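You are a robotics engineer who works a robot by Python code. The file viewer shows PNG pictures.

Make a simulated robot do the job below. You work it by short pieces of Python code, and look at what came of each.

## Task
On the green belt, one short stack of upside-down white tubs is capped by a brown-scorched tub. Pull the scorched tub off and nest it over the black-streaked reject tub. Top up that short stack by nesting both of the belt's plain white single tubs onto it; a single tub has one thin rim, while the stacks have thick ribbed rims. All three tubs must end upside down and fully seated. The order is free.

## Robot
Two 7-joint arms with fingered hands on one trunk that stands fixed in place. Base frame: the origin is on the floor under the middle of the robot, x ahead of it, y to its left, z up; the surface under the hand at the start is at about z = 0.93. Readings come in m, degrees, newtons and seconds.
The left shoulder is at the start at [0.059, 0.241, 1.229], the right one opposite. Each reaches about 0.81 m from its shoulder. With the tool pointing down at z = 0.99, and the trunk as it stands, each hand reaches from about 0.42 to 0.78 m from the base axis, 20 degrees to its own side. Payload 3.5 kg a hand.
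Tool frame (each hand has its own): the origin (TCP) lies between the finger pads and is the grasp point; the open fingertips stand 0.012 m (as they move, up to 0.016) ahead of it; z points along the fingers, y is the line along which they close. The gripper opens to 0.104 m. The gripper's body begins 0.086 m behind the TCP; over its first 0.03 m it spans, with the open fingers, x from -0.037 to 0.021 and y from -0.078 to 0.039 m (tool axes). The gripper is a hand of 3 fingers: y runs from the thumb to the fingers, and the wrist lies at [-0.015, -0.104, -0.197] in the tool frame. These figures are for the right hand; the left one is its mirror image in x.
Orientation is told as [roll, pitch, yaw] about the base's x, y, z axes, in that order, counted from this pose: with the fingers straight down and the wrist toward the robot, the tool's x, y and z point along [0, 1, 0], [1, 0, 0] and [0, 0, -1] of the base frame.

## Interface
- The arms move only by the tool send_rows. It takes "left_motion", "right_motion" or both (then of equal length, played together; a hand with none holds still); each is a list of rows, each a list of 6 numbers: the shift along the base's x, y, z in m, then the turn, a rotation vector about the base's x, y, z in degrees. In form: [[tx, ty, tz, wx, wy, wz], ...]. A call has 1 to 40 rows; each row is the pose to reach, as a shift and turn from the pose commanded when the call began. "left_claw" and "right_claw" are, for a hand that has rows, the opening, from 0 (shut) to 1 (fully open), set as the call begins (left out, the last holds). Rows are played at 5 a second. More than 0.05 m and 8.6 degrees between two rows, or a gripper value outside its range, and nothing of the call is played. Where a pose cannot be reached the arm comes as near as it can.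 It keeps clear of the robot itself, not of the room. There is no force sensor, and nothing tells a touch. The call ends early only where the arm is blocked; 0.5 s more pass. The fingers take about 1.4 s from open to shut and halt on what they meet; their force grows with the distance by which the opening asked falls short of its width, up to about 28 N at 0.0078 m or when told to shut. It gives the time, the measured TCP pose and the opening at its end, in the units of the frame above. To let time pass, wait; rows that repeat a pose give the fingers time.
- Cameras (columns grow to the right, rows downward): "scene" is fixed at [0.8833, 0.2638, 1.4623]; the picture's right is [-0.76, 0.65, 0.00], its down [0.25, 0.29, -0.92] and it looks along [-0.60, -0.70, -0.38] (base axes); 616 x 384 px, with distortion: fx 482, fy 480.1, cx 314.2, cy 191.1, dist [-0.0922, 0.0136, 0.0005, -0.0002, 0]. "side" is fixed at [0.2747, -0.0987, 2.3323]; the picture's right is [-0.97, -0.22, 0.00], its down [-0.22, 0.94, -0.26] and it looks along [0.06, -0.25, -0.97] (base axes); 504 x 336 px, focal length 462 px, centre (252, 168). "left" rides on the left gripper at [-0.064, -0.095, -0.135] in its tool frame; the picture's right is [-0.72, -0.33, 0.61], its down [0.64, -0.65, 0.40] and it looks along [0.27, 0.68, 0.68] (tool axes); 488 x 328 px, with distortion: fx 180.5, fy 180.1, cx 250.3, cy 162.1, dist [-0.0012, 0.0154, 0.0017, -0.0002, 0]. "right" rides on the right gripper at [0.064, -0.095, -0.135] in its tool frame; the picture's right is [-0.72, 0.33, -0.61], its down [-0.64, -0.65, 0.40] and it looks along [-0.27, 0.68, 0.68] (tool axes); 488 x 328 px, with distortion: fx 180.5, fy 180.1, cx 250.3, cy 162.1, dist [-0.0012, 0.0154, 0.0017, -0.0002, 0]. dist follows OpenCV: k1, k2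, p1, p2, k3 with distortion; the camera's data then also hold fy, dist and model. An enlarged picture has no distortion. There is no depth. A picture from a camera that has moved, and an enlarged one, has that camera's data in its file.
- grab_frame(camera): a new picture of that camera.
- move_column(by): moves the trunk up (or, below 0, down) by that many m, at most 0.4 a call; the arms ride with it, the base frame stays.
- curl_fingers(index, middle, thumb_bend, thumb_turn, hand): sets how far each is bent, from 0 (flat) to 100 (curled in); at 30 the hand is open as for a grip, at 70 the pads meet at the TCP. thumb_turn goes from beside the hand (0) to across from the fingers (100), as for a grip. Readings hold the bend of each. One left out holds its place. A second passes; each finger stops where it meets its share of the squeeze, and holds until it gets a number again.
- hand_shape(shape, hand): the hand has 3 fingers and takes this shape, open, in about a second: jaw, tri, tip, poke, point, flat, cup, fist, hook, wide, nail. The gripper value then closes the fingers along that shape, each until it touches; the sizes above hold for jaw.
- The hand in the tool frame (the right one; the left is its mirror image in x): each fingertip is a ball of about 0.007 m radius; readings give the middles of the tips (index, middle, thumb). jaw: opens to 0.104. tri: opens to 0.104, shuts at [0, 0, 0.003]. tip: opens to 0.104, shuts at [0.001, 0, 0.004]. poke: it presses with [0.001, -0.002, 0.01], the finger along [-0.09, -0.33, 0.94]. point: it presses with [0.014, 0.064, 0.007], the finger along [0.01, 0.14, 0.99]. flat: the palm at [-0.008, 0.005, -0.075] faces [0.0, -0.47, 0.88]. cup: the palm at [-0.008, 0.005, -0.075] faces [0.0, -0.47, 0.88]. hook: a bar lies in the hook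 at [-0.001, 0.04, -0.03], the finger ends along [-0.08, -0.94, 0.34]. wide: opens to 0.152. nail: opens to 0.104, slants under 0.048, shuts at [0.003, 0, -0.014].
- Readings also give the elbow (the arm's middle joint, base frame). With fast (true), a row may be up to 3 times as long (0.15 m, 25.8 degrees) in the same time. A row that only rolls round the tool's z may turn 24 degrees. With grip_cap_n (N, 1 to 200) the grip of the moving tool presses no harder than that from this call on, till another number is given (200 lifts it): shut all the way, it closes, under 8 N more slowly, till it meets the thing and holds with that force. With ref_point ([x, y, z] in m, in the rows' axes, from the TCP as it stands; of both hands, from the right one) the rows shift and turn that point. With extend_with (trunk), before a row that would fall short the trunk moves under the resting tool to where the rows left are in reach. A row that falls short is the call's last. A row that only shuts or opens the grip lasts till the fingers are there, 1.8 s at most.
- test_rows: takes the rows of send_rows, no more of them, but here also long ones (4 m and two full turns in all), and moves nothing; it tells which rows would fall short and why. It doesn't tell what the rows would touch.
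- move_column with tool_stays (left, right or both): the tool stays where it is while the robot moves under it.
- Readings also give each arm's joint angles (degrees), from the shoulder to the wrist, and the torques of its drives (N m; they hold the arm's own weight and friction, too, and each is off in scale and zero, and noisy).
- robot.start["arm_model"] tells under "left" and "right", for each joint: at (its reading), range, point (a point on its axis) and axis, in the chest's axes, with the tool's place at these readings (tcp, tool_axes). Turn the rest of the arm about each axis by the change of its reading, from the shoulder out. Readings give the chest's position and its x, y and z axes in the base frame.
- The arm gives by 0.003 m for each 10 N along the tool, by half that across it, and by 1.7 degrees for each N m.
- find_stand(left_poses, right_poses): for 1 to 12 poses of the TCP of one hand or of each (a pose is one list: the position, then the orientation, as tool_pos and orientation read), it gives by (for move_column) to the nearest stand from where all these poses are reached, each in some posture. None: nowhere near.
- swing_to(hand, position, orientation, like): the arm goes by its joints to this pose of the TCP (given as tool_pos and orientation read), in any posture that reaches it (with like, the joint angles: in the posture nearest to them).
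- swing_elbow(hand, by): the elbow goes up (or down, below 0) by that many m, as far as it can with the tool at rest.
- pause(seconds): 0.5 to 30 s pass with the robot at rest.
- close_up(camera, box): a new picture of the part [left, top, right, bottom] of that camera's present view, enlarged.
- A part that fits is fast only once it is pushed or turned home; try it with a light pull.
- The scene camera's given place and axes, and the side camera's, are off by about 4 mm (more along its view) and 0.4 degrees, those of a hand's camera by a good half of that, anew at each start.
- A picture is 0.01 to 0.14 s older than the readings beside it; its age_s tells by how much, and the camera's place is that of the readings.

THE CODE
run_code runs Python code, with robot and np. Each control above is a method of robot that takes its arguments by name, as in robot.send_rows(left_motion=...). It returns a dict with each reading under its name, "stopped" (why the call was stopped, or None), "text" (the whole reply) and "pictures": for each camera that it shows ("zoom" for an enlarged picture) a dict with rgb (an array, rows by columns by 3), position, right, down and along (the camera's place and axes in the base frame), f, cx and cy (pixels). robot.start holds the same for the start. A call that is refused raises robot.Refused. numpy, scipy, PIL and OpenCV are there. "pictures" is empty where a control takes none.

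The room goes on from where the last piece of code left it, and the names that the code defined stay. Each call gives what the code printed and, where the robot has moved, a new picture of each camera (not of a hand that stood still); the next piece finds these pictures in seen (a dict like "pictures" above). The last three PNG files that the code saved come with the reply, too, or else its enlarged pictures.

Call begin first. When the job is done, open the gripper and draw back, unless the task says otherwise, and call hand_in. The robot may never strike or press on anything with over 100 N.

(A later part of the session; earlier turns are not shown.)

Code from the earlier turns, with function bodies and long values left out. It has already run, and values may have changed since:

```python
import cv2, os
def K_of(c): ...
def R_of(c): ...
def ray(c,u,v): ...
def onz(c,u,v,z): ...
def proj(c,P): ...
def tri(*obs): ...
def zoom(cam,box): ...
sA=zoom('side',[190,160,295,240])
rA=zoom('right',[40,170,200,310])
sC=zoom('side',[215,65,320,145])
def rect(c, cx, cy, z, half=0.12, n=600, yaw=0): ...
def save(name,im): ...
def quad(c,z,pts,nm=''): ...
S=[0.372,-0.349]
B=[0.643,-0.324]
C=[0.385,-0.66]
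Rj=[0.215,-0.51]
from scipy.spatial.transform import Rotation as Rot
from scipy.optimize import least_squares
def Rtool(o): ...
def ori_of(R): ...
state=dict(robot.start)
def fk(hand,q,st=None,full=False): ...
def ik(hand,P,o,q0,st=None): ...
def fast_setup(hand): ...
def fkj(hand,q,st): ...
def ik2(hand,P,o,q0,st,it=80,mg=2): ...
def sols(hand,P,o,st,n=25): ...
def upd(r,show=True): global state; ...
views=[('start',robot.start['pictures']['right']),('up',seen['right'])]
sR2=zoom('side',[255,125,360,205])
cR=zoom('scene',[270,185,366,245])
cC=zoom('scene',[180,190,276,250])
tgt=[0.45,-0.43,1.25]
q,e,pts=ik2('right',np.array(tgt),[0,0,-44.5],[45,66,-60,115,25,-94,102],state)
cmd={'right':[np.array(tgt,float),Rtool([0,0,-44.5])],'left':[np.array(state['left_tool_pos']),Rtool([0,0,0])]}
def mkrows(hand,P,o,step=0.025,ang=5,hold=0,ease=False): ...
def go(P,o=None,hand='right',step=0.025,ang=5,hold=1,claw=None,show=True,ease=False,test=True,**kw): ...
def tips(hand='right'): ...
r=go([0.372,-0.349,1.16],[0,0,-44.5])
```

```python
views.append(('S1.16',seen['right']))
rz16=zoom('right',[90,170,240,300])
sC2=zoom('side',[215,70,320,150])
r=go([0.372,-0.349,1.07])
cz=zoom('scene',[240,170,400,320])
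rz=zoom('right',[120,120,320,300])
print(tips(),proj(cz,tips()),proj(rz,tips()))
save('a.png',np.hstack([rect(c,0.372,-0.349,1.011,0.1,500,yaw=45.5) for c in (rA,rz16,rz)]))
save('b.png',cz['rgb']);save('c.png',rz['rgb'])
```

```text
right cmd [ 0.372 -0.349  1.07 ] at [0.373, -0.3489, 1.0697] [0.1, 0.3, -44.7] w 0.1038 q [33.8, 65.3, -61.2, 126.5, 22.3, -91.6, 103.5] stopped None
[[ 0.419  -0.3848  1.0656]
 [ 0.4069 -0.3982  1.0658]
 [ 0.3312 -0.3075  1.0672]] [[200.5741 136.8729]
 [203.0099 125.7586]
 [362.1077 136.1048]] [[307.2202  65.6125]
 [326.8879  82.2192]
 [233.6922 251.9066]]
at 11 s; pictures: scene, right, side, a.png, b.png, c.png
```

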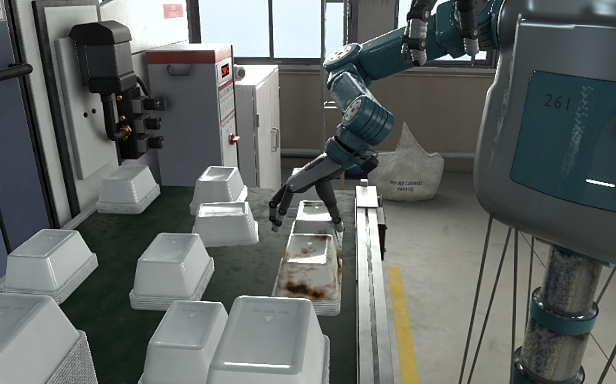

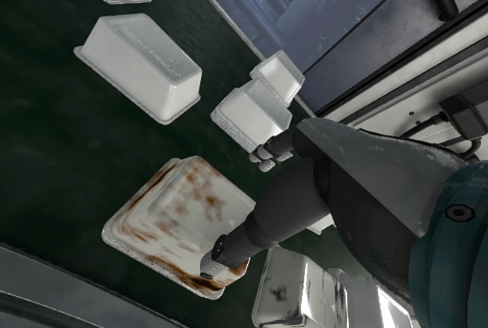

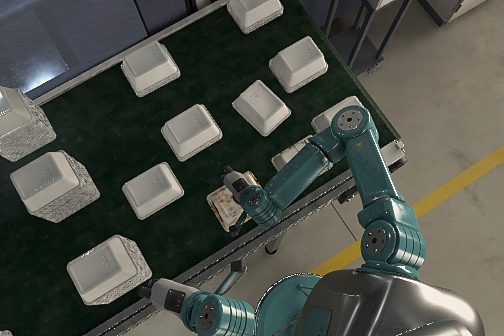

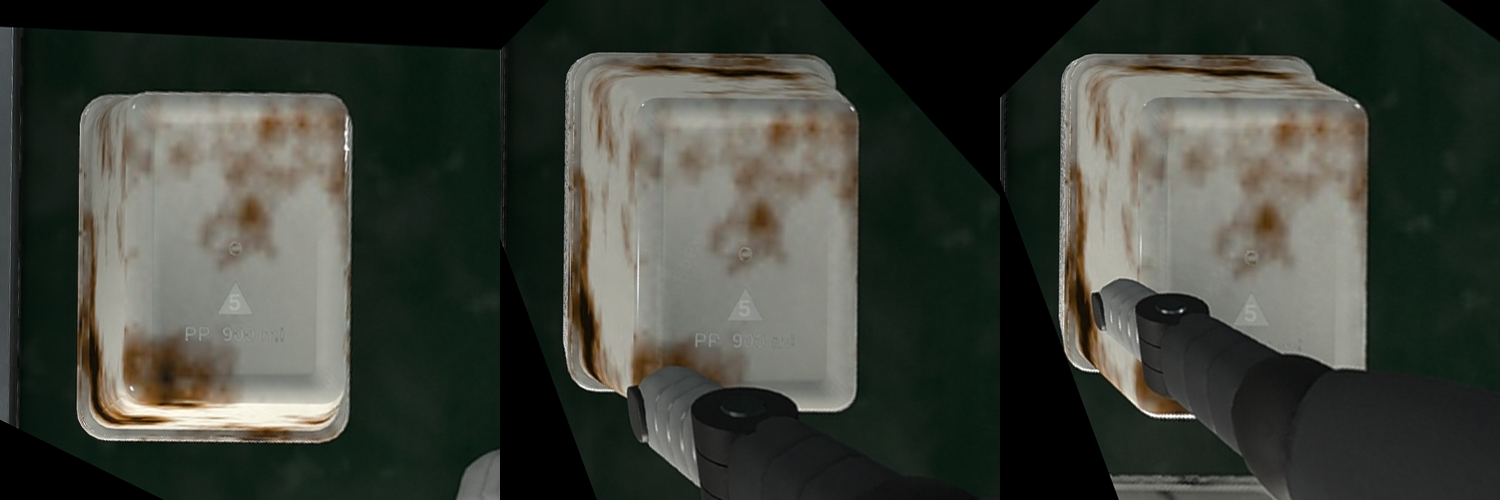

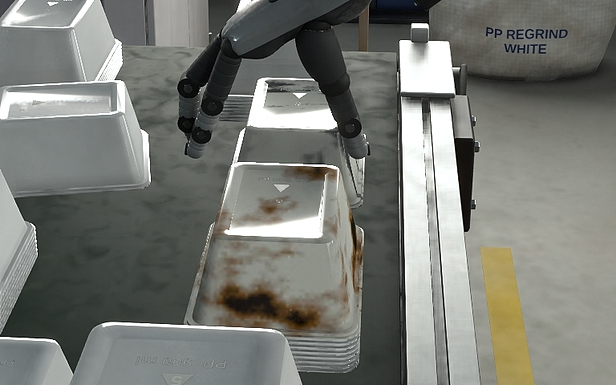

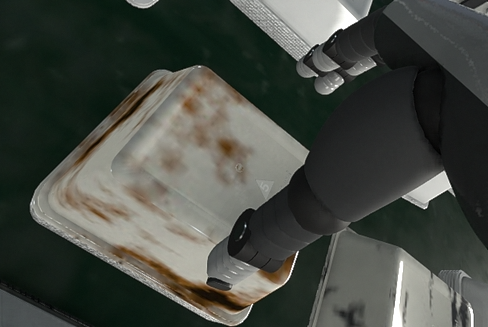

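```python
def unrect(u,v,cx,cy,z,half,n,yaw):
    X=half-v*2*half/(n-1);Y=half-u*2*half/(n-1);ca,sa=np.cos(np.radians(yaw)),np.sin(np.radians(yaw))
    return np.array([cx+ca*X-sa*Y,cy+sa*X+ca*Y,z])
obs=[]
for c,(u,v) in zip((rA,rz16,rz),[(235,248),(245,254),(251,257)]):
    p=unrect(u,v,0.372,-0.349,1.011,0.1,500,45.5);uv=proj(c,p)[0];obs.append((c,*uv))
print(tri(*obs),tri(*obs[1:]))
cz2=zoom('scene',[275,195,350,245])
im=cv2.resize(cz2['rgb'],None,fx=2,fy=2,interpolation=cv2.INTER_CUBIC)
for p in proj(cz2,tips()): cv2.circle(im,(int(p[0]*2+.5),int(p[1]*2+.5)),int(2*0.007*cz2['f']/0.89),(255,0,0),1)
save('a.png',im)
cz3=zoom('scene',[255,195,355,257])
im=cv2.resize(cz3['rgb'],None,fx=2,fy=2,interpolation=cv2.INTER_CUBIC)
for p in proj(cz3,tips()): cv2.circle(im,(int(p[0]*2+.5),int(p[1]*2+.5)),int(2*0.007*cz3['f']/0.89),(255,0,0),1)
save('a.png',im);print(cz3['f'],proj(cz3,tips())*2)
rz2=zoom('right',[170,130,310,290])
im=cv2.resize(rz2['rgb'],None,fx=2,fy=2,interpolation=cv2.INTER_CUBIC)
for p,t in zip(proj(rz2,tips()),tips()): cv2.circle(im,(int(p[0]*2+.5),int(p[1]*2+.5)),int(2*0.007*rz2['f']/((t-rz2['position'])@rz2['along'])),(255,0,0),1)
save('b.png',im)
```

```text
(array([ 0.368 , -0.3448,  1.0214]), [0.0019, 0.0007, 0.0013]) (array([ 0.3687, -0.3434,  1.0249]), [0.0002, 0.0002])
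2960.4 [[ 282.4479  356.0223]
 [ 294.2452  302.1936]
 [1064.7859  352.3023]]
at 11 s; pictures: a.png, b.png
```

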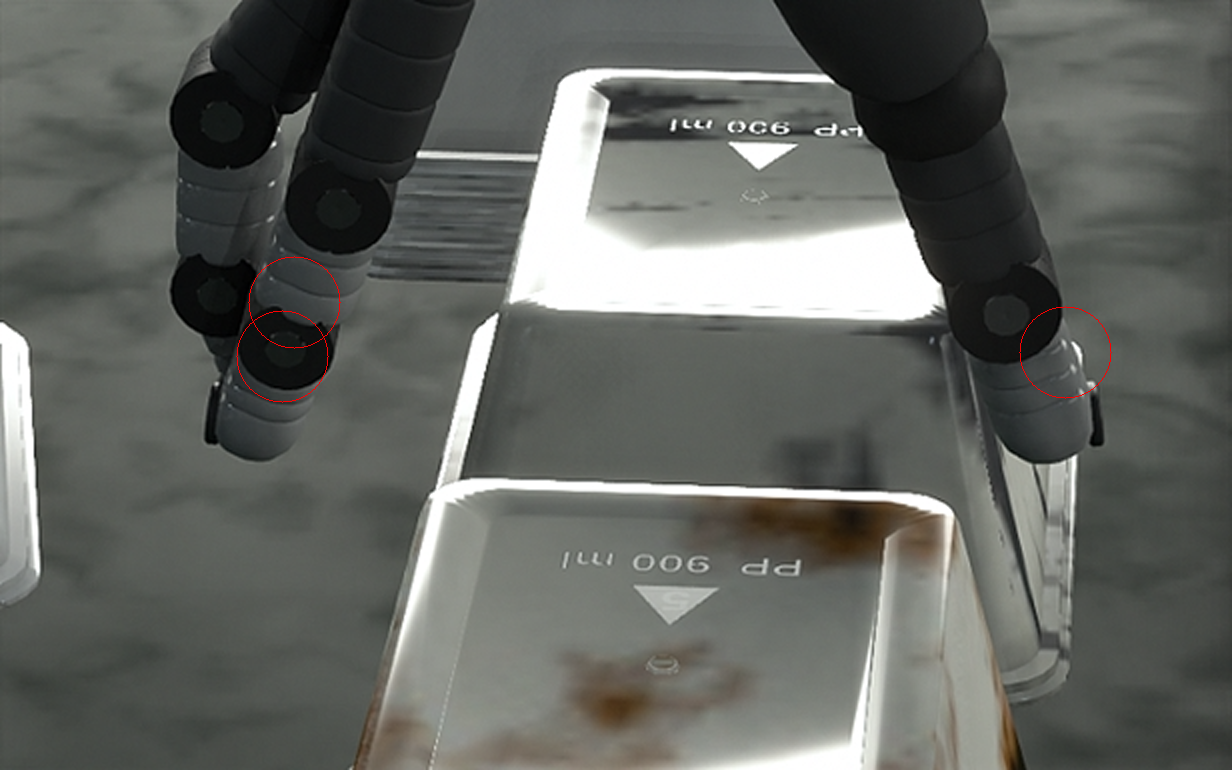

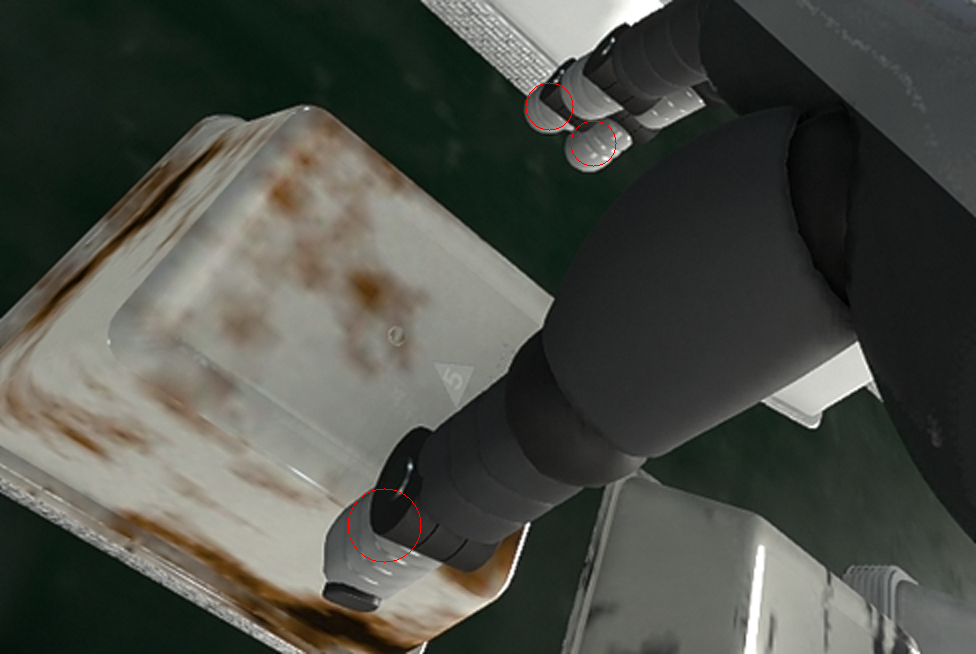

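```python
OBS=[]  # (camname, pic, landmark name or known xyz, u, v, sigma_px)
def addrect(cn,c,name,u,v,args,sig=1.0):
    uv=proj(c,unrect(u,v,*args))[0];OBS.append((cn,c,name,uv[0],uv[1],sig))
a1=(0.372,-0.349,1.011,0.1,500,45.5)
for c,pc,pt in zip((rA,rz16,rz),[(235,248),(245,254),(251,257)],[(235,283),(245,288),(251,292)]):
    addrect('right',c,'Sc',*pc,a1);addrect('right',c,'St',*pt,a1)
a0=(0.372,-0.349,1.011,0.12,500,48)
addrect('side',sA,'Sc',255.5,246,a0);addrect('side',sA,'St',255,275,a0,1.5)
OBS+= [('scene',cz3,'Sc',331,332,1),('scene',cz3,'St',334.5,312,1),('right',rz2,'Sc',198,167.7,1)]
T=tips()
OBS+= [('scene',cz3,T[0],130,208,3),('scene',cz3,T[2],521,206,3),('right',rz2,T[0],274,55,2),('right',rz2,T[1],296.5,73,2),('right',rz2,T[2],181,278,4)]
def corr(cn,c,E=None):
    E=ERR if E is None else E
    e=E[cn];R=R_of(c);c=dict(c)
    c['position']=np.array(c['position'])+R.T@e[:3]
    R2=Rot.from_rotvec(np.radians(e[3:])).as_matrix()@R
    c['right'],c['down'],c['along']=R2
    return c
def BA(verbose=True):
    names=sorted({o[2] for o in OBS if isinstance(o[2],str)})
    L0=[]
    for n in names: L0.append(tri(*[(o[1],o[3],o[4]) for o in OBS if isinstance(o[2],str) and o[2]==n])[0])
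    cams=['scene','side','right']
    sg={'scene':np.array([.004,.004,.007,.4,.4,.4]),'side':np.array([.004,.004,.007,.4,.4,.4]),'right':np.array([.0023,.0023,.004,.23,.23,.23])}
    def unpack(x):
        return {cn:x[6*i:6*i+6]*sg[cn] for i,cn in enumerate(cams)},{n:L0[i]+x[19+3*i:22+3*i]*0.01 for i,n in enumerate(names)},x[18]*0.002
    def f(x,det=False):
        E,L,dz=unpack(x);res=[x[:19]];out=[]
        for cn,c,n,u,v,s in OBS:
            P=L[n] if isinstance(n,str) else n+np.array([0,0,-dz])
            cc=corr(cn,c,E);d=(P-cc['position'])@cc['along'];e=proj(cc,P)[0]-[u,v]
            s2=np.hypot(s,c['f']*(np.hypot(0.0005/d,0.0015) if cn=='right' else 0.0002/d))
            res.append(e/s2);out.append((cn,n if isinstance(n,str) else 'tip',(e*d/c['f']*1000).round(1)))
        return out if det else np.concatenate(res)
    s=least_squares(f,np.zeros(19+3*len(names)))
    E,L,dz=unpack(s.x);cov=np.linalg.inv(s.jac.T@s.jac);sd=np.sqrt(np.diag(cov))
    if verbose:
        for o in f(s.x,True):print(o,end='; ')
        print();print(E,dz)
    for i,n in enumerate(names):print(n,L[n],'+-',sd[19+3*i:22+3*i]*10)
    return E,L
ERR,LM=BA()
```

```text
('right', 'Sc', array([0.7, 0.4])); ('right', 'St', array([0.7, 0.3])); ('right', 'Sc', array([-0.8, -0.2])); ('right', 'St', array([-0.6,  0. ])); ('right', 'Sc', array([-0. ,  0.1])); ('right', 'St', array([0.1, 0.3])); ('side', 'Sc', array([ 0.1, -0.2])); ('side', 'St', array([-0.2,  0.4])); ('scene', 'Sc', array([ 0.1, -0.1])); ('scene', 'St', array([-0. , -0.1])); ('right', 'Sc', array([-0.2, -0.1])); ('scene', 'tip', array([-0.4,  0.2])); ('scene', 'tip', array([-0.1,  0.3])); ('right', 'tip', array([-0.3, -1.1])); ('right', 'tip', array([-0.1, -0.3])); ('right', 'tip', array([ 1.3, -0.9])); 
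{'scene': array([ 0.0009, -0.0024,  0.001 , -0.4518, -0.1676,  0.05  ]), 'side': array([ 0.0005,  0.    ,  0.0002,  0.0105, -0.1256, -0.0002]), 'right': array([ 0.0008, -0.0005,  0.0078,  0.0004, -0.077 ,  0.1467])} -0.00034106643621743837
Sc [ 0.3709 -0.3483  1.0224] +- [0.6885 0.8319 1.9365]
St [ 0.3617 -0.3577  1.0221] +- [0.7427 0.8739 1.966 ]
at 11 s; pictures: none, as the robot has not moved
```

```python
def cz_(box): return corr('scene',zoom('scene',box))
S0=zoom('scene',[255,225,375,325])
r=go([0.370,-0.3485,1.04],step=0.015)
r=go([0.370,-0.3485,1.0145],step=0.006)
a=zoom('scene',[255,205,375,325]);b=zoom('right',[120,110,320,310])
```

```text
right cmd [ 0.37   -0.3485  1.04  ] at [0.3705, -0.3485, 1.0388] [0.1, 0.3, -44.7] w 0.1038 q [32.8, 63.9, -64.9, 123.0, 18.8, -88.2, 105.7] stopped None
right cmd [ 0.37   -0.3485  1.0145] at [0.3703, -0.3471, 1.0144] [0.1, 0.3, -44.7] w 0.1038 q [30.8, 61.9, -66.0, 119.2, 15.8, -85.5, 106.6] stopped None
at 14 s; pictures: scene, right, side, 044_zoom.png, 049_zoom.png, 050_zoom.png
```

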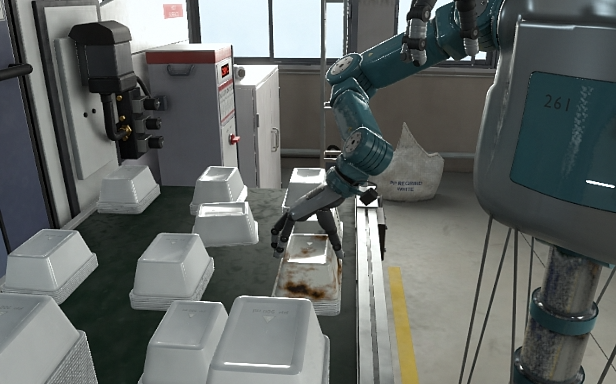

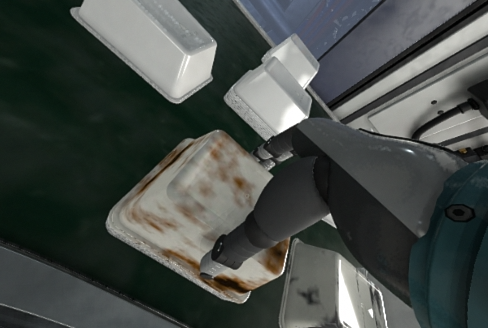

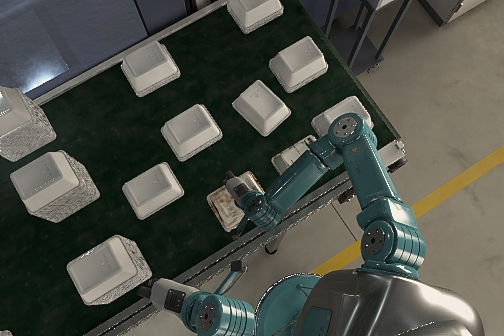

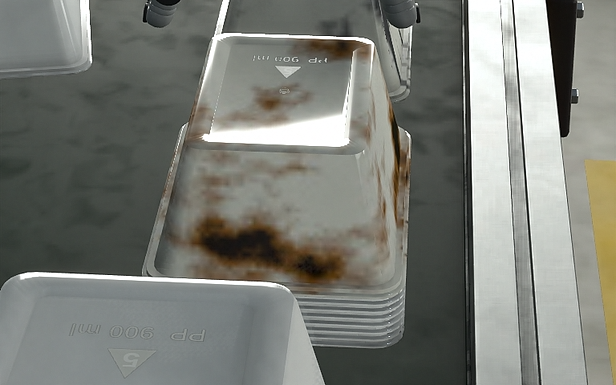

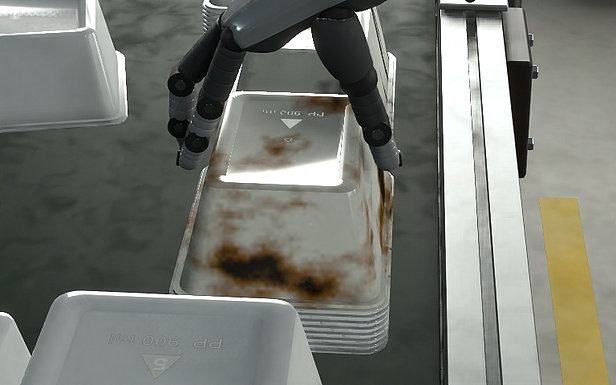

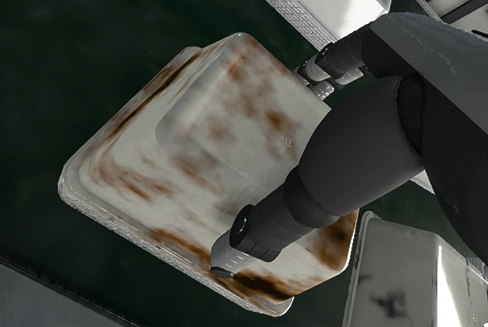

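```python
def grip(claw,cap=None,n=5,hand='right'):
    a={hand+'_motion':[[0]*6]*n,hand+'_claw':claw}
    if cap: a['grip_cap_n']=cap
    r=upd(robot.send_rows(**a),False)
    print('grip',r[hand+'_width'],r[hand+'_bend'],r[hand+'_fingertips'],r[hand+'_tool_pos'],r[hand+'_joint torques'],r['stopped']);return r
print(state['right_joint torques'])
grip(0.0,10)
a=zoom('scene',[255,205,375,325])
r=go([0.370,-0.3485,1.0265],step=0.003)
print(r['right_joint torques'],r['right_fingertips'])
b=zoom('scene',[255,205,375,325]);c=zoom('right',[100,110,320,320])
```

```text
[7.09, 5.29, 4.68, 2.31, -0.58, -0.16, 0.0]
grip 0.086 [37.0, 37.0, 37.0, 98.0] [[0.0066, 0.0502, 0.0038], [-0.0104, 0.0506, 0.0034], [-0.0001, -0.0506, 0.0025]] [0.3699, -0.3475, 1.0148] [6.37, 5.68, 4.33, 2.33, -0.48, -0.07, -0.02] None
right cmd [ 0.37   -0.3485  1.0265] at [0.3697, -0.3486, 1.0268] [0.1, 0.3, -44.7] w 0.0852 q [31.4, 62.9, -65.0, 121.1, 17.2, -86.9, 106.0] stopped None
[7.16, 5.88, 4.86, 2.48, -0.55, -0.14, -0.03] [[0.0061, 0.0494, 0.0047], [-0.0116, 0.05, 0.0037], [0.0001, -0.0491, 0.0042]]
at 17 s; pictures: scene, right, side, 053_zoom.png, 056_zoom.png, 057_zoom.png
```

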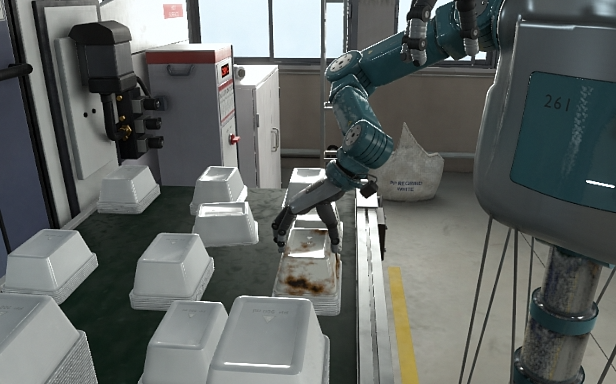

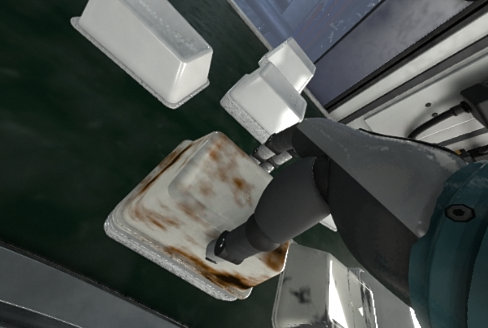

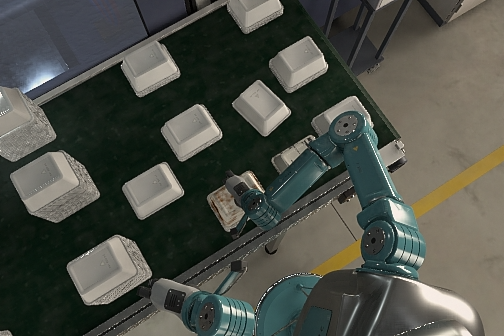

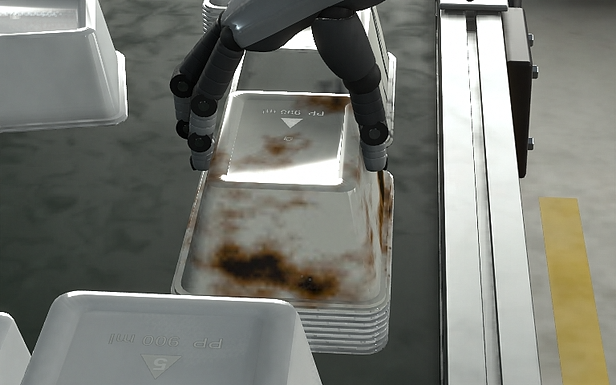

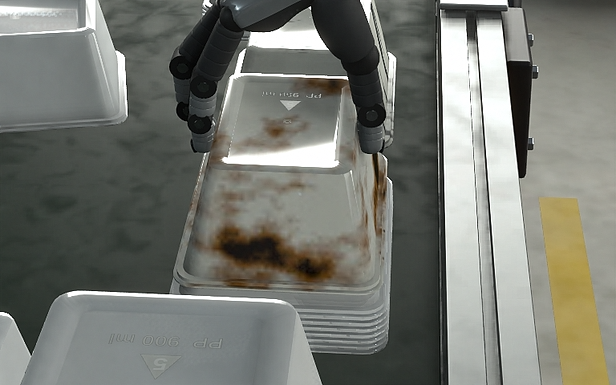

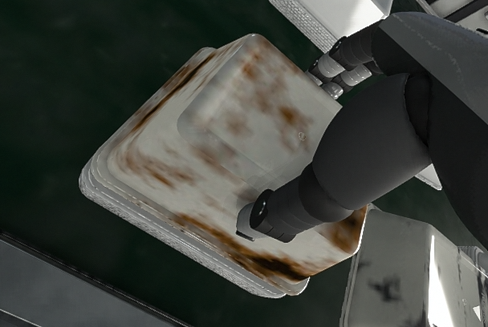

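```python
r=go([0.370,-0.3485,1.06],step=0.008,show=True)
r=go([0.370,-0.3485,1.105],step=0.012)
a=zoom('scene',[235,165,395,325]);c=zoom('right',[100,110,320,320])
sR3=zoom('side',[255,125,360,205])
```

```text
right cmd [ 0.37   -0.3485  1.06  ] at [0.3702, -0.3476, 1.061] [0.1, 0.3, -44.7] w 0.0864 q [33.4, 65.2, -62.5, 125.9, 21.1, -90.6, 104.5] stopped None
right cmd [ 0.37   -0.3485  1.105 ] at [0.3697, -0.3475, 1.1054] [0.1, 0.3, -44.7] w 0.0863 q [36.8, 67.5, -58.5, 131.0, 27.2, -95.7, 102.2] stopped None
at 20 s; pictures: scene, right, side, 063_zoom.png, 064_zoom.png, 065_zoom.png
```

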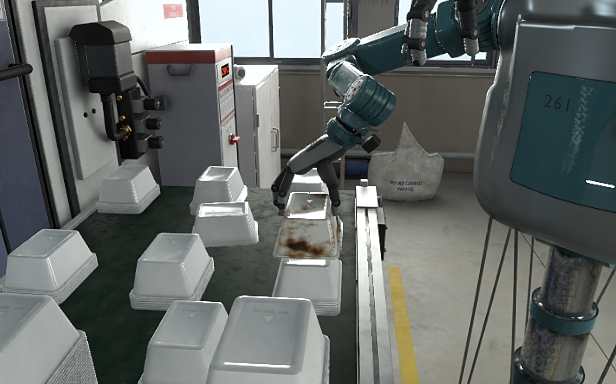

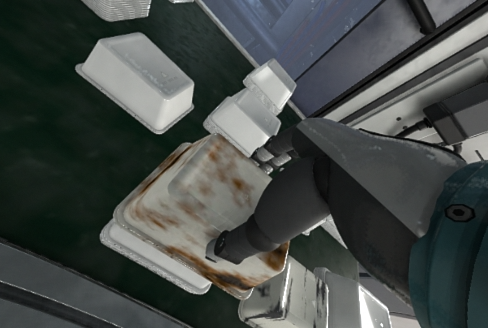

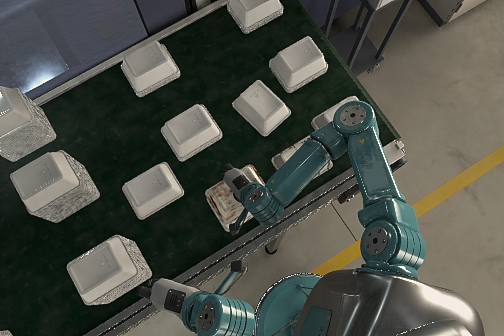

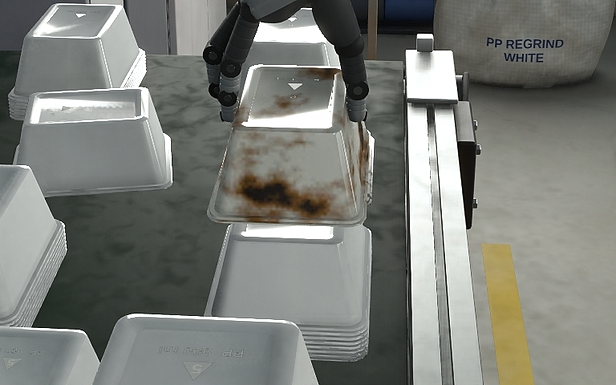

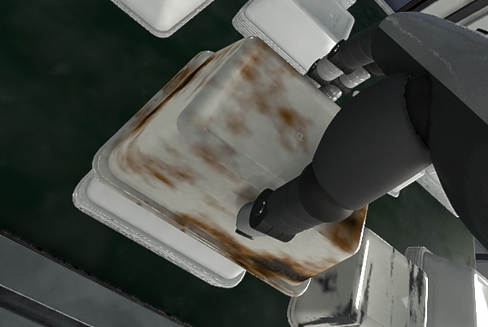

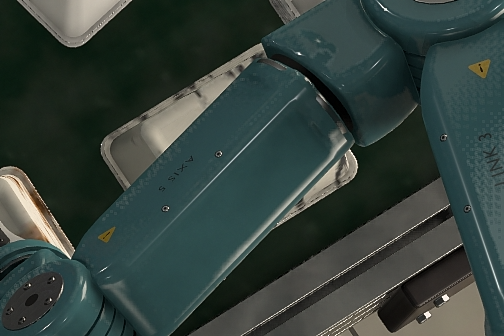

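```python
heldS_scene=a;heldS_right=c
print(tri((corr('scene',cR),301,142),(corr('side',sR2),262,121)))
print('C',tri((corr('scene',cC),218,129),(corr('side',sC),208,130)))
def grid(im,n=500,half=0.1,boxes=((0.0585,0.0425),)):
    im=im.copy();s=(n-1)/(2*half);m=(n-1)/2
    cv2.line(im,(int(m),0),(int(m),n),(255,0,0),1);cv2.line(im,(0,int(m+.5)),(n,int(m+.5)),(255,0,0),1)
    for a_,b_ in boxes: cv2.rectangle(im,(int(m-b_*s+.5),int(m-a_*s+.5)),(int(m+b_*s+.5),int(m+a_*s+.5)),(0,255,255),1)
    return im
Rc=[0.2105,-0.5135]
save('a.png',np.hstack([grid(rect(corr('side',sR2),*Rc,0.999,0.1,500,yaw=43)),grid(rect(corr('scene',cR),*Rc,0.999,0.1,500,yaw=43)),grid(rect(corr('side',sR2),*Rc,0.94,0.1,500,yaw=43),boxes=((0.078,0.0615),))]))
p=state['right_tool_pos']
save('b.png',np.hstack([grid(rect(corr('right',c),p[0],p[1],p[2]+0.009,0.1,500,yaw=45.3)),grid(rect(corr('scene',a),p[0],p[1],p[2]+0.009,0.1,500,yaw=45.3)),grid(rect(corr('right',c),p[0],p[1],p[2]-0.05,0.1,500,yaw=45.3),boxes=((0.078,0.0615),))]))
```

```text
(array([ 0.1912, -0.5306,  0.9938]), [0.0012, 0.0012])
C (array([ 0.3882, -0.6787,  0.9924]), [0.0, 0.0])
at 20 s; pictures: a.png, b.png
```

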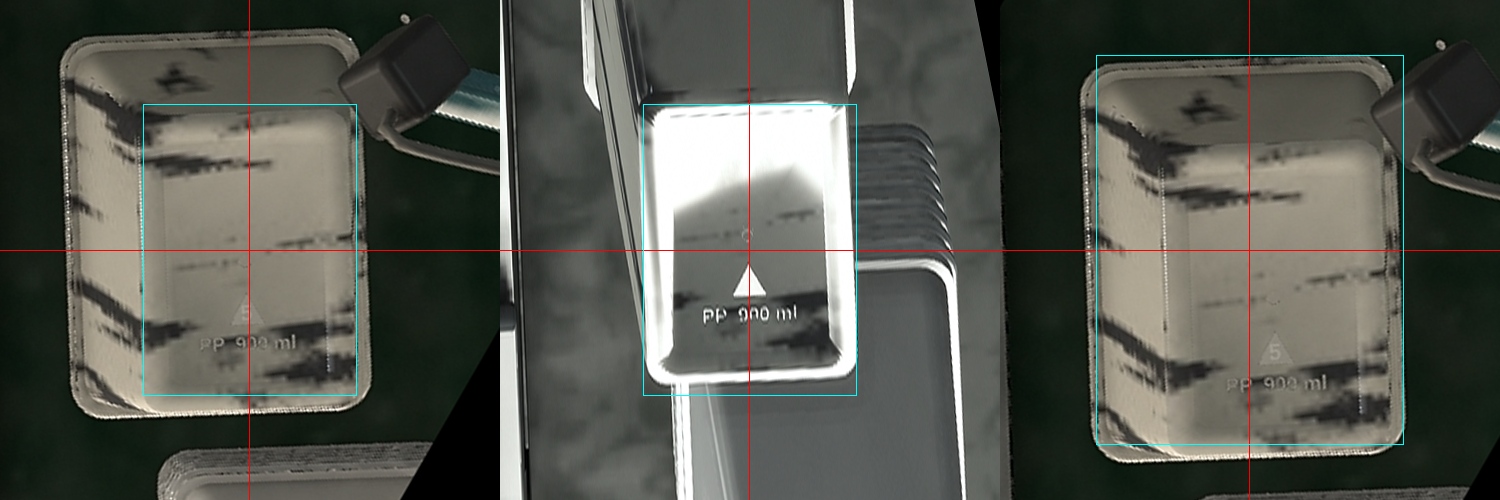

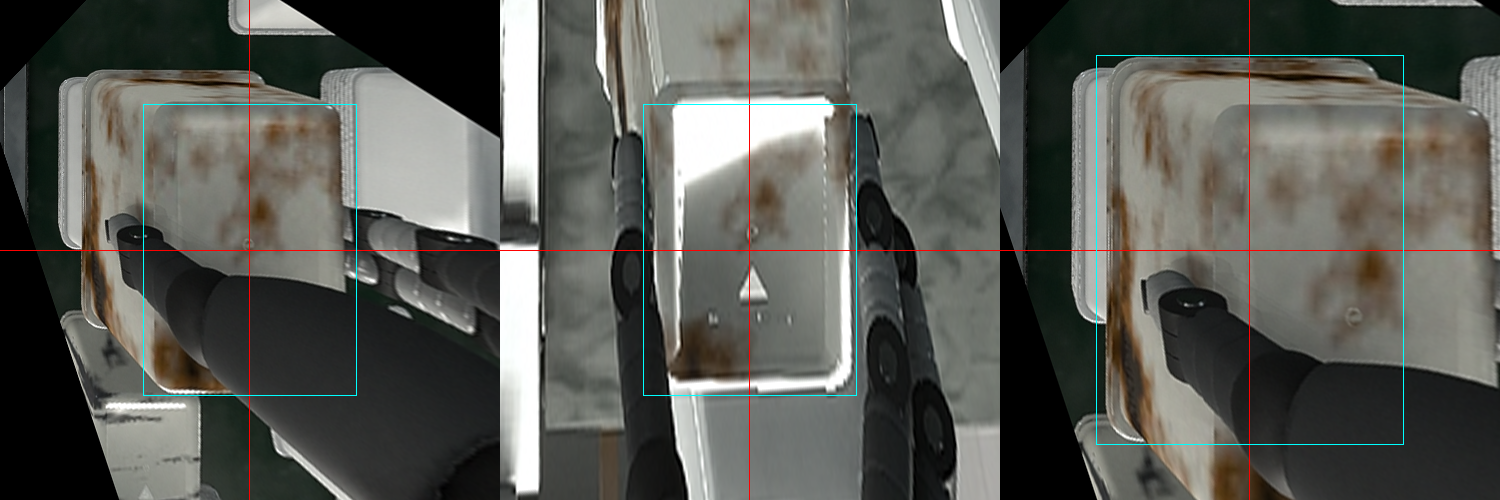

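```python
r=go([0.2655,-0.456,1.10],step=0.02,ease=True,hold=0)
r=go([0.2044,-0.5182,1.07],step=0.015,ease=True)
a=zoom('scene',[255,150,375,260]);c=zoom('right',[80,110,320,325])
print(state['right_elbow'])
```

```text
right cmd [ 0.2655 -0.456   1.1   ] at [0.2646, -0.4563, 1.1004] [0.1, 0.3, -44.7] w 0.0858 q [26.4, 102.8, -69.0, 139.6, 20.3, -63.8, 115.7] stopped None
right cmd [ 0.2044 -0.5182  1.07  ] at [0.2048, -0.5168, 1.0691] [0.1, 0.3, -44.7] w 0.0847 q [23.8, 110.9, -84.7, 132.6, 0.9, -46.7, 129.6] stopped None
[-0.0041, -0.5308, 1.5063]
at 25 s; pictures: scene, right, side, 071_zoom.png, 072_zoom.png
```

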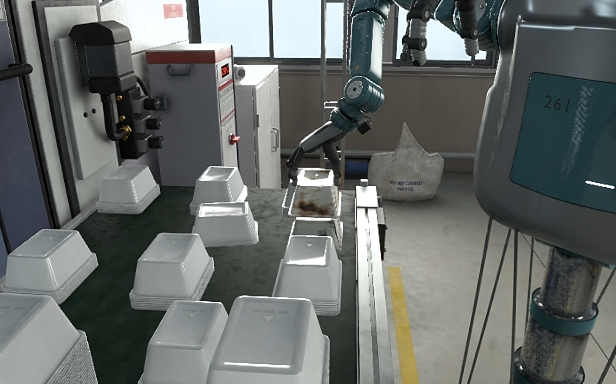

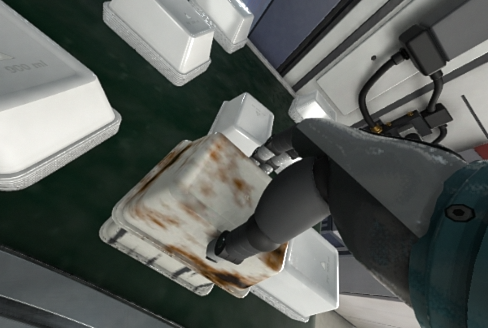

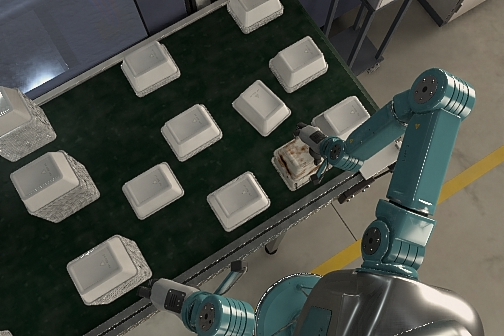

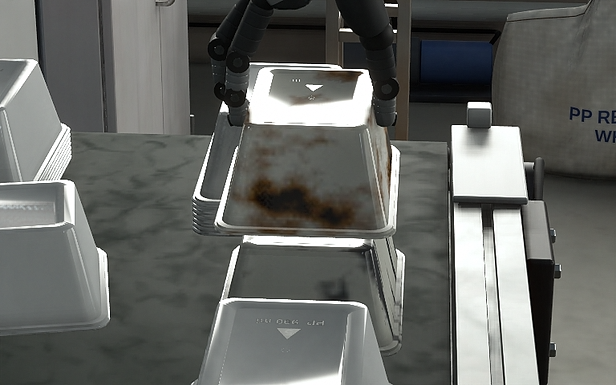

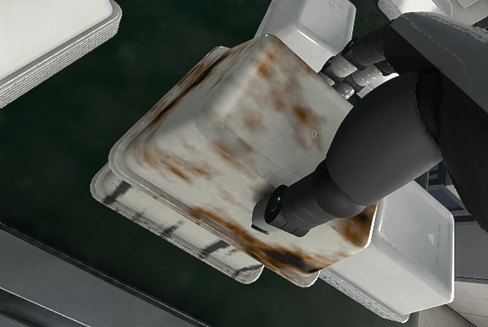

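```python
r=go([0.2044,-0.5182,1.025],step=0.008)
a=zoom('scene',[270,175,366,255]);c=zoom('right',[80,110,320,325]);s=zoom('side',[255,125,360,205])
p=state['right_tool_pos'];bx=((0.0785,0.062),)
save('a.png',np.hstack([grid(rect(corr('right',c),0.2055,-0.5165,0.935,0.1,500,yaw=44.8),boxes=bx),grid(rect(corr('right',c),0.2055,-0.5165,0.935+0.004+p[2]-0.9896,0.1,500,yaw=44.8),boxes=bx)]))
save('b.png',a['rgb']);save('c.png',s['rgb'])
```

```text
right cmd [ 0.2044 -0.5182  1.025 ] at [0.204, -0.5172, 1.0253] [0.1, 0.3, -44.7] w 0.0841 q [23.4, 102.7, -88.4, 126.3, -4.6, -48.7, 133.4] stopped None
at 27 s; pictures: scene, right, side, a.png, b.png, c.png
```

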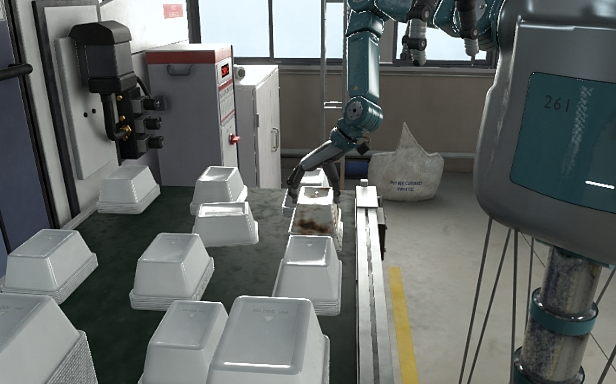

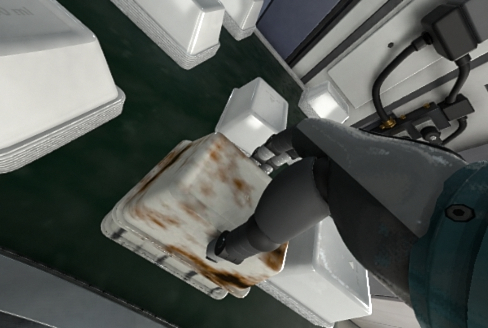

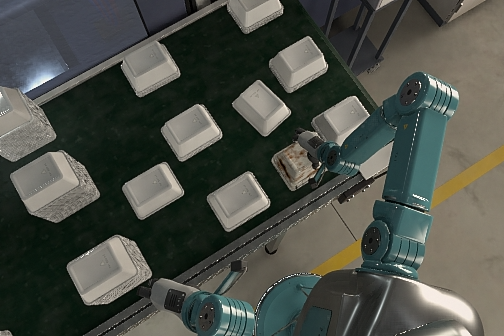

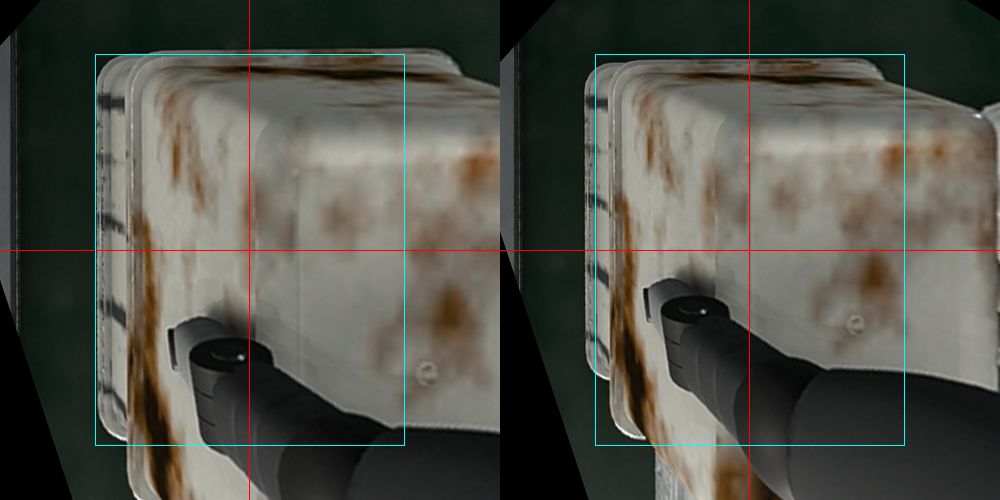

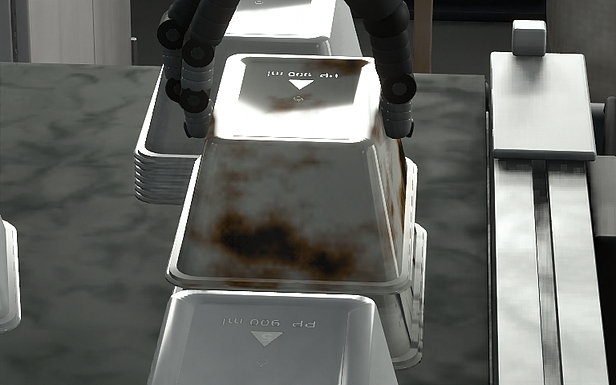

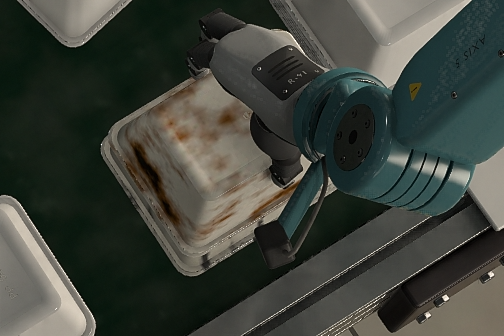

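```python
r=go([0.2015,-0.5148,1.02],step=0.004)
r=go([0.2015,-0.5148,0.998],step=0.005)
a=zoom('scene',[270,185,366,265]);c=zoom('right',[80,110,320,325]);s=zoom('side',[255,125,360,205])
p=state['right_tool_pos'];print(state['right_fingertips'],state['right_joint torques'])
save('a.png',np.hstack([grid(rect(corr('right',c),0.2055,-0.5165,0.935,0.1,500,yaw=44.8),boxes=bx),grid(rect(corr('right',c),0.2055,-0.5165,0.935+0.004+p[2]-0.9896,0.1,500,yaw=44.8),boxes=bx)]))
save('b.png',a['rgb']);save('c.png',s['rgb'])
```

```text
right cmd [ 0.2015 -0.5148  1.02  ] at [0.2007, -0.5137, 1.0206] [0.1, 0.3, -44.7] w 0.0841 q [23.2, 101.8, -89.2, 126.3, -5.9, -49.7, 134.4] stopped None
right cmd [ 0.2015 -0.5148  0.998 ] at [0.2007, -0.5149, 1.0001] [0.1, 0.3, -44.7] w 0.0841 q [22.6, 98.1, -90.3, 122.8, -7.9, -50.1, 136.3] stopped None
[[0.0061, 0.047, 0.0042], [-0.0112, 0.0478, 0.0043], [-0.0003, -0.0486, 0.0036]] [1.24, 8.57, 1.54, 0.63, -0.1, -0.27, -0.04]
at 29 s; pictures: scene, right, side, a.png, b.png, c.png
```

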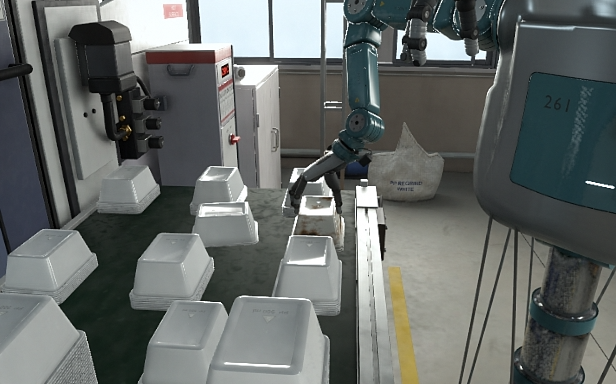

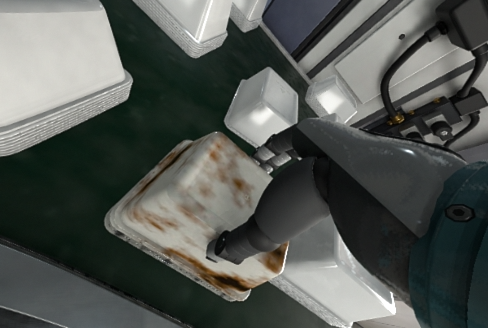

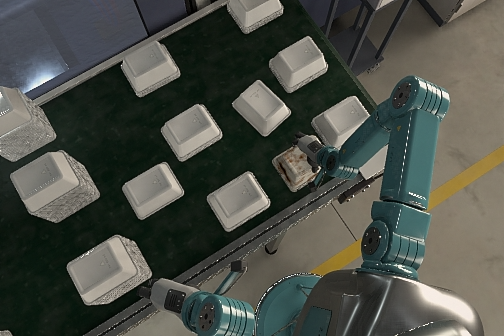

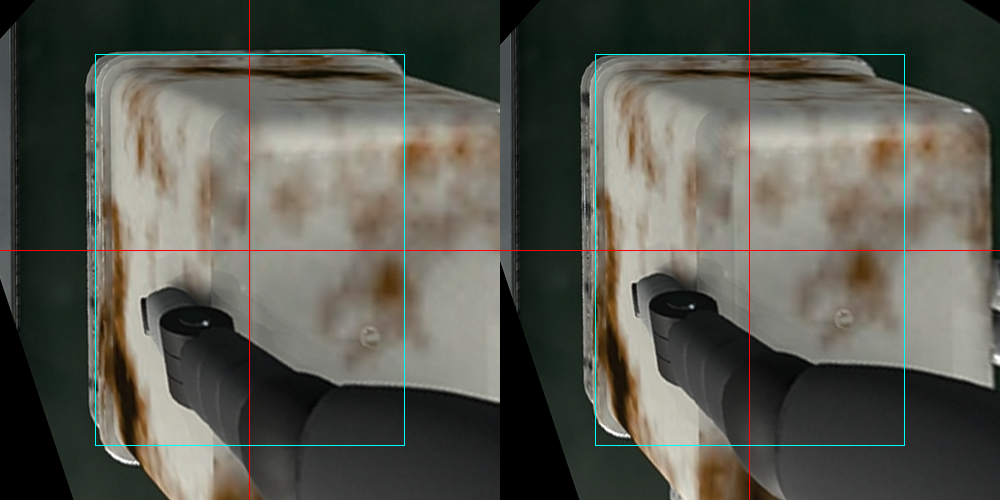

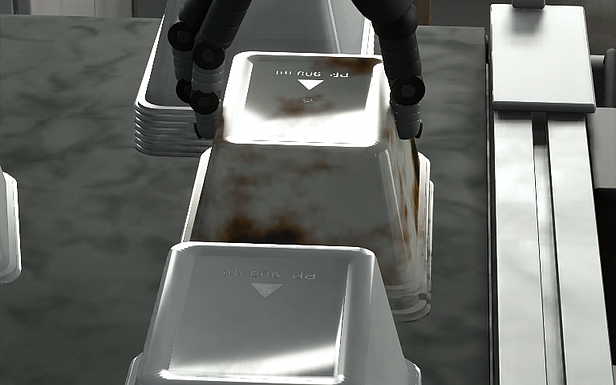

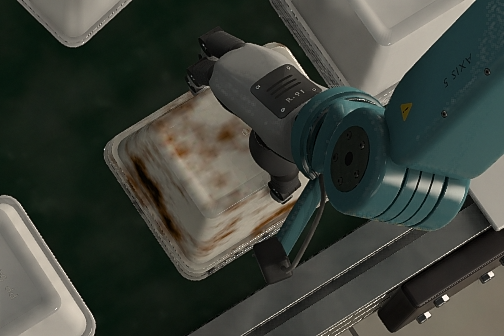

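```python
r=go([0.2018,-0.5152,0.9915],step=0.002)
a=zoom('scene',[305,215,355,260]);c=zoom('right',[95,190,200,280]);c2=zoom('right',[180,240,280,320])
print(state['right_fingertips'],state['right_joint torques'])
```

```text
right cmd [ 0.2018 -0.5152  0.9915] at [0.2024, -0.5152, 0.9935] [0.1, 0.1, -44.6] w 0.0843 q [22.4, 97.1, -90.5, 121.8, -8.5, -50.1, 136.8] stopped None
[[0.0061, 0.047, 0.0042], [-0.0112, 0.0478, 0.0043], [0.0016, -0.0483, 0.0038]] [0.55, 9.03, 0.67, 0.03, 0.01, -0.13, 0.0]
at 30 s; pictures: scene, right, side, 090_zoom.png, 091_zoom.png, 092_zoom.png
```

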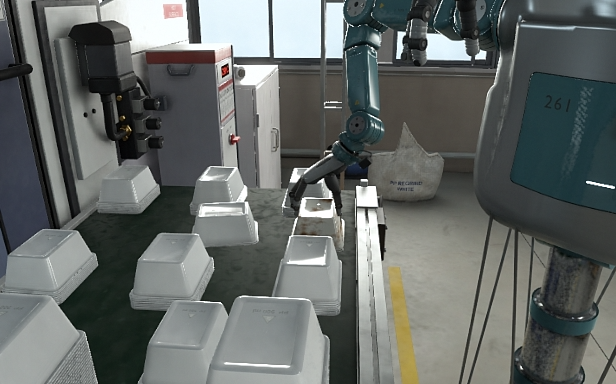

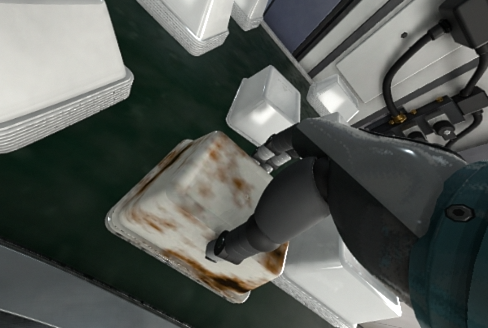

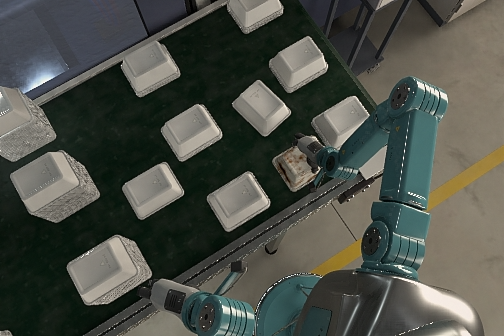

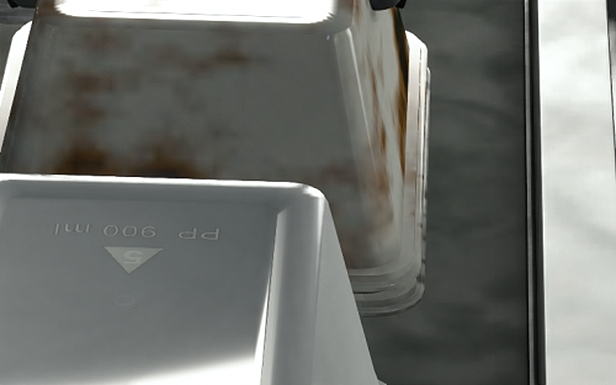

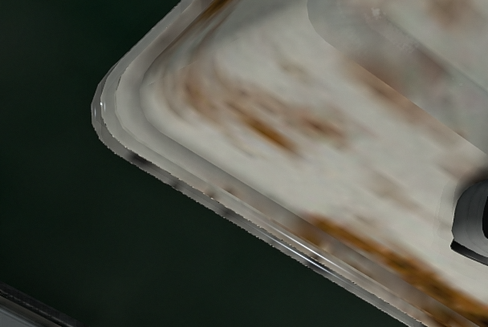

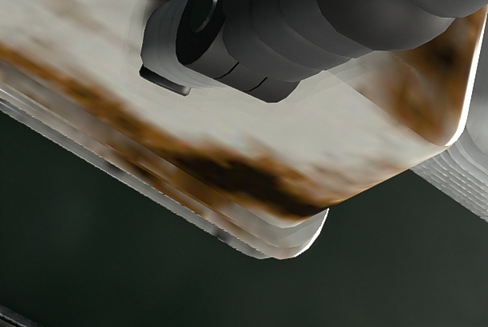

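```python
grip(1.0,n=4)
a0_=zoom('scene',[305,215,355,260])
r=go([0.2018,-0.5152,1.05],step=0.008)
a=zoom('scene',[305,215,355,260]);c=zoom('right',[90,150,270,320])
```

```text
grip 0.0988 [30.0, 30.0, 33.0, 97.0] [[0.0065, 0.0582, 0.003], [-0.0116, 0.0597, 0.0043], [0.0011, -0.0592, 0.002]] [0.2026, -0.5148, 0.9913] [2.11, 9.45, 2.27, 0.98, -0.31, -0.33, 0.03] None
right cmd [ 0.2018 -0.5152  1.05  ] at [0.2027, -0.5148, 1.0496] [0.0, 0.3, -44.8] w 0.0988 q [23.4, 107.2, -86.7, 130.6, -2.4, -48.4, 131.9] stopped None
at 38 s; pictures: scene, right, side, 095_zoom.png, 098_zoom.png, 099_zoom.png
```

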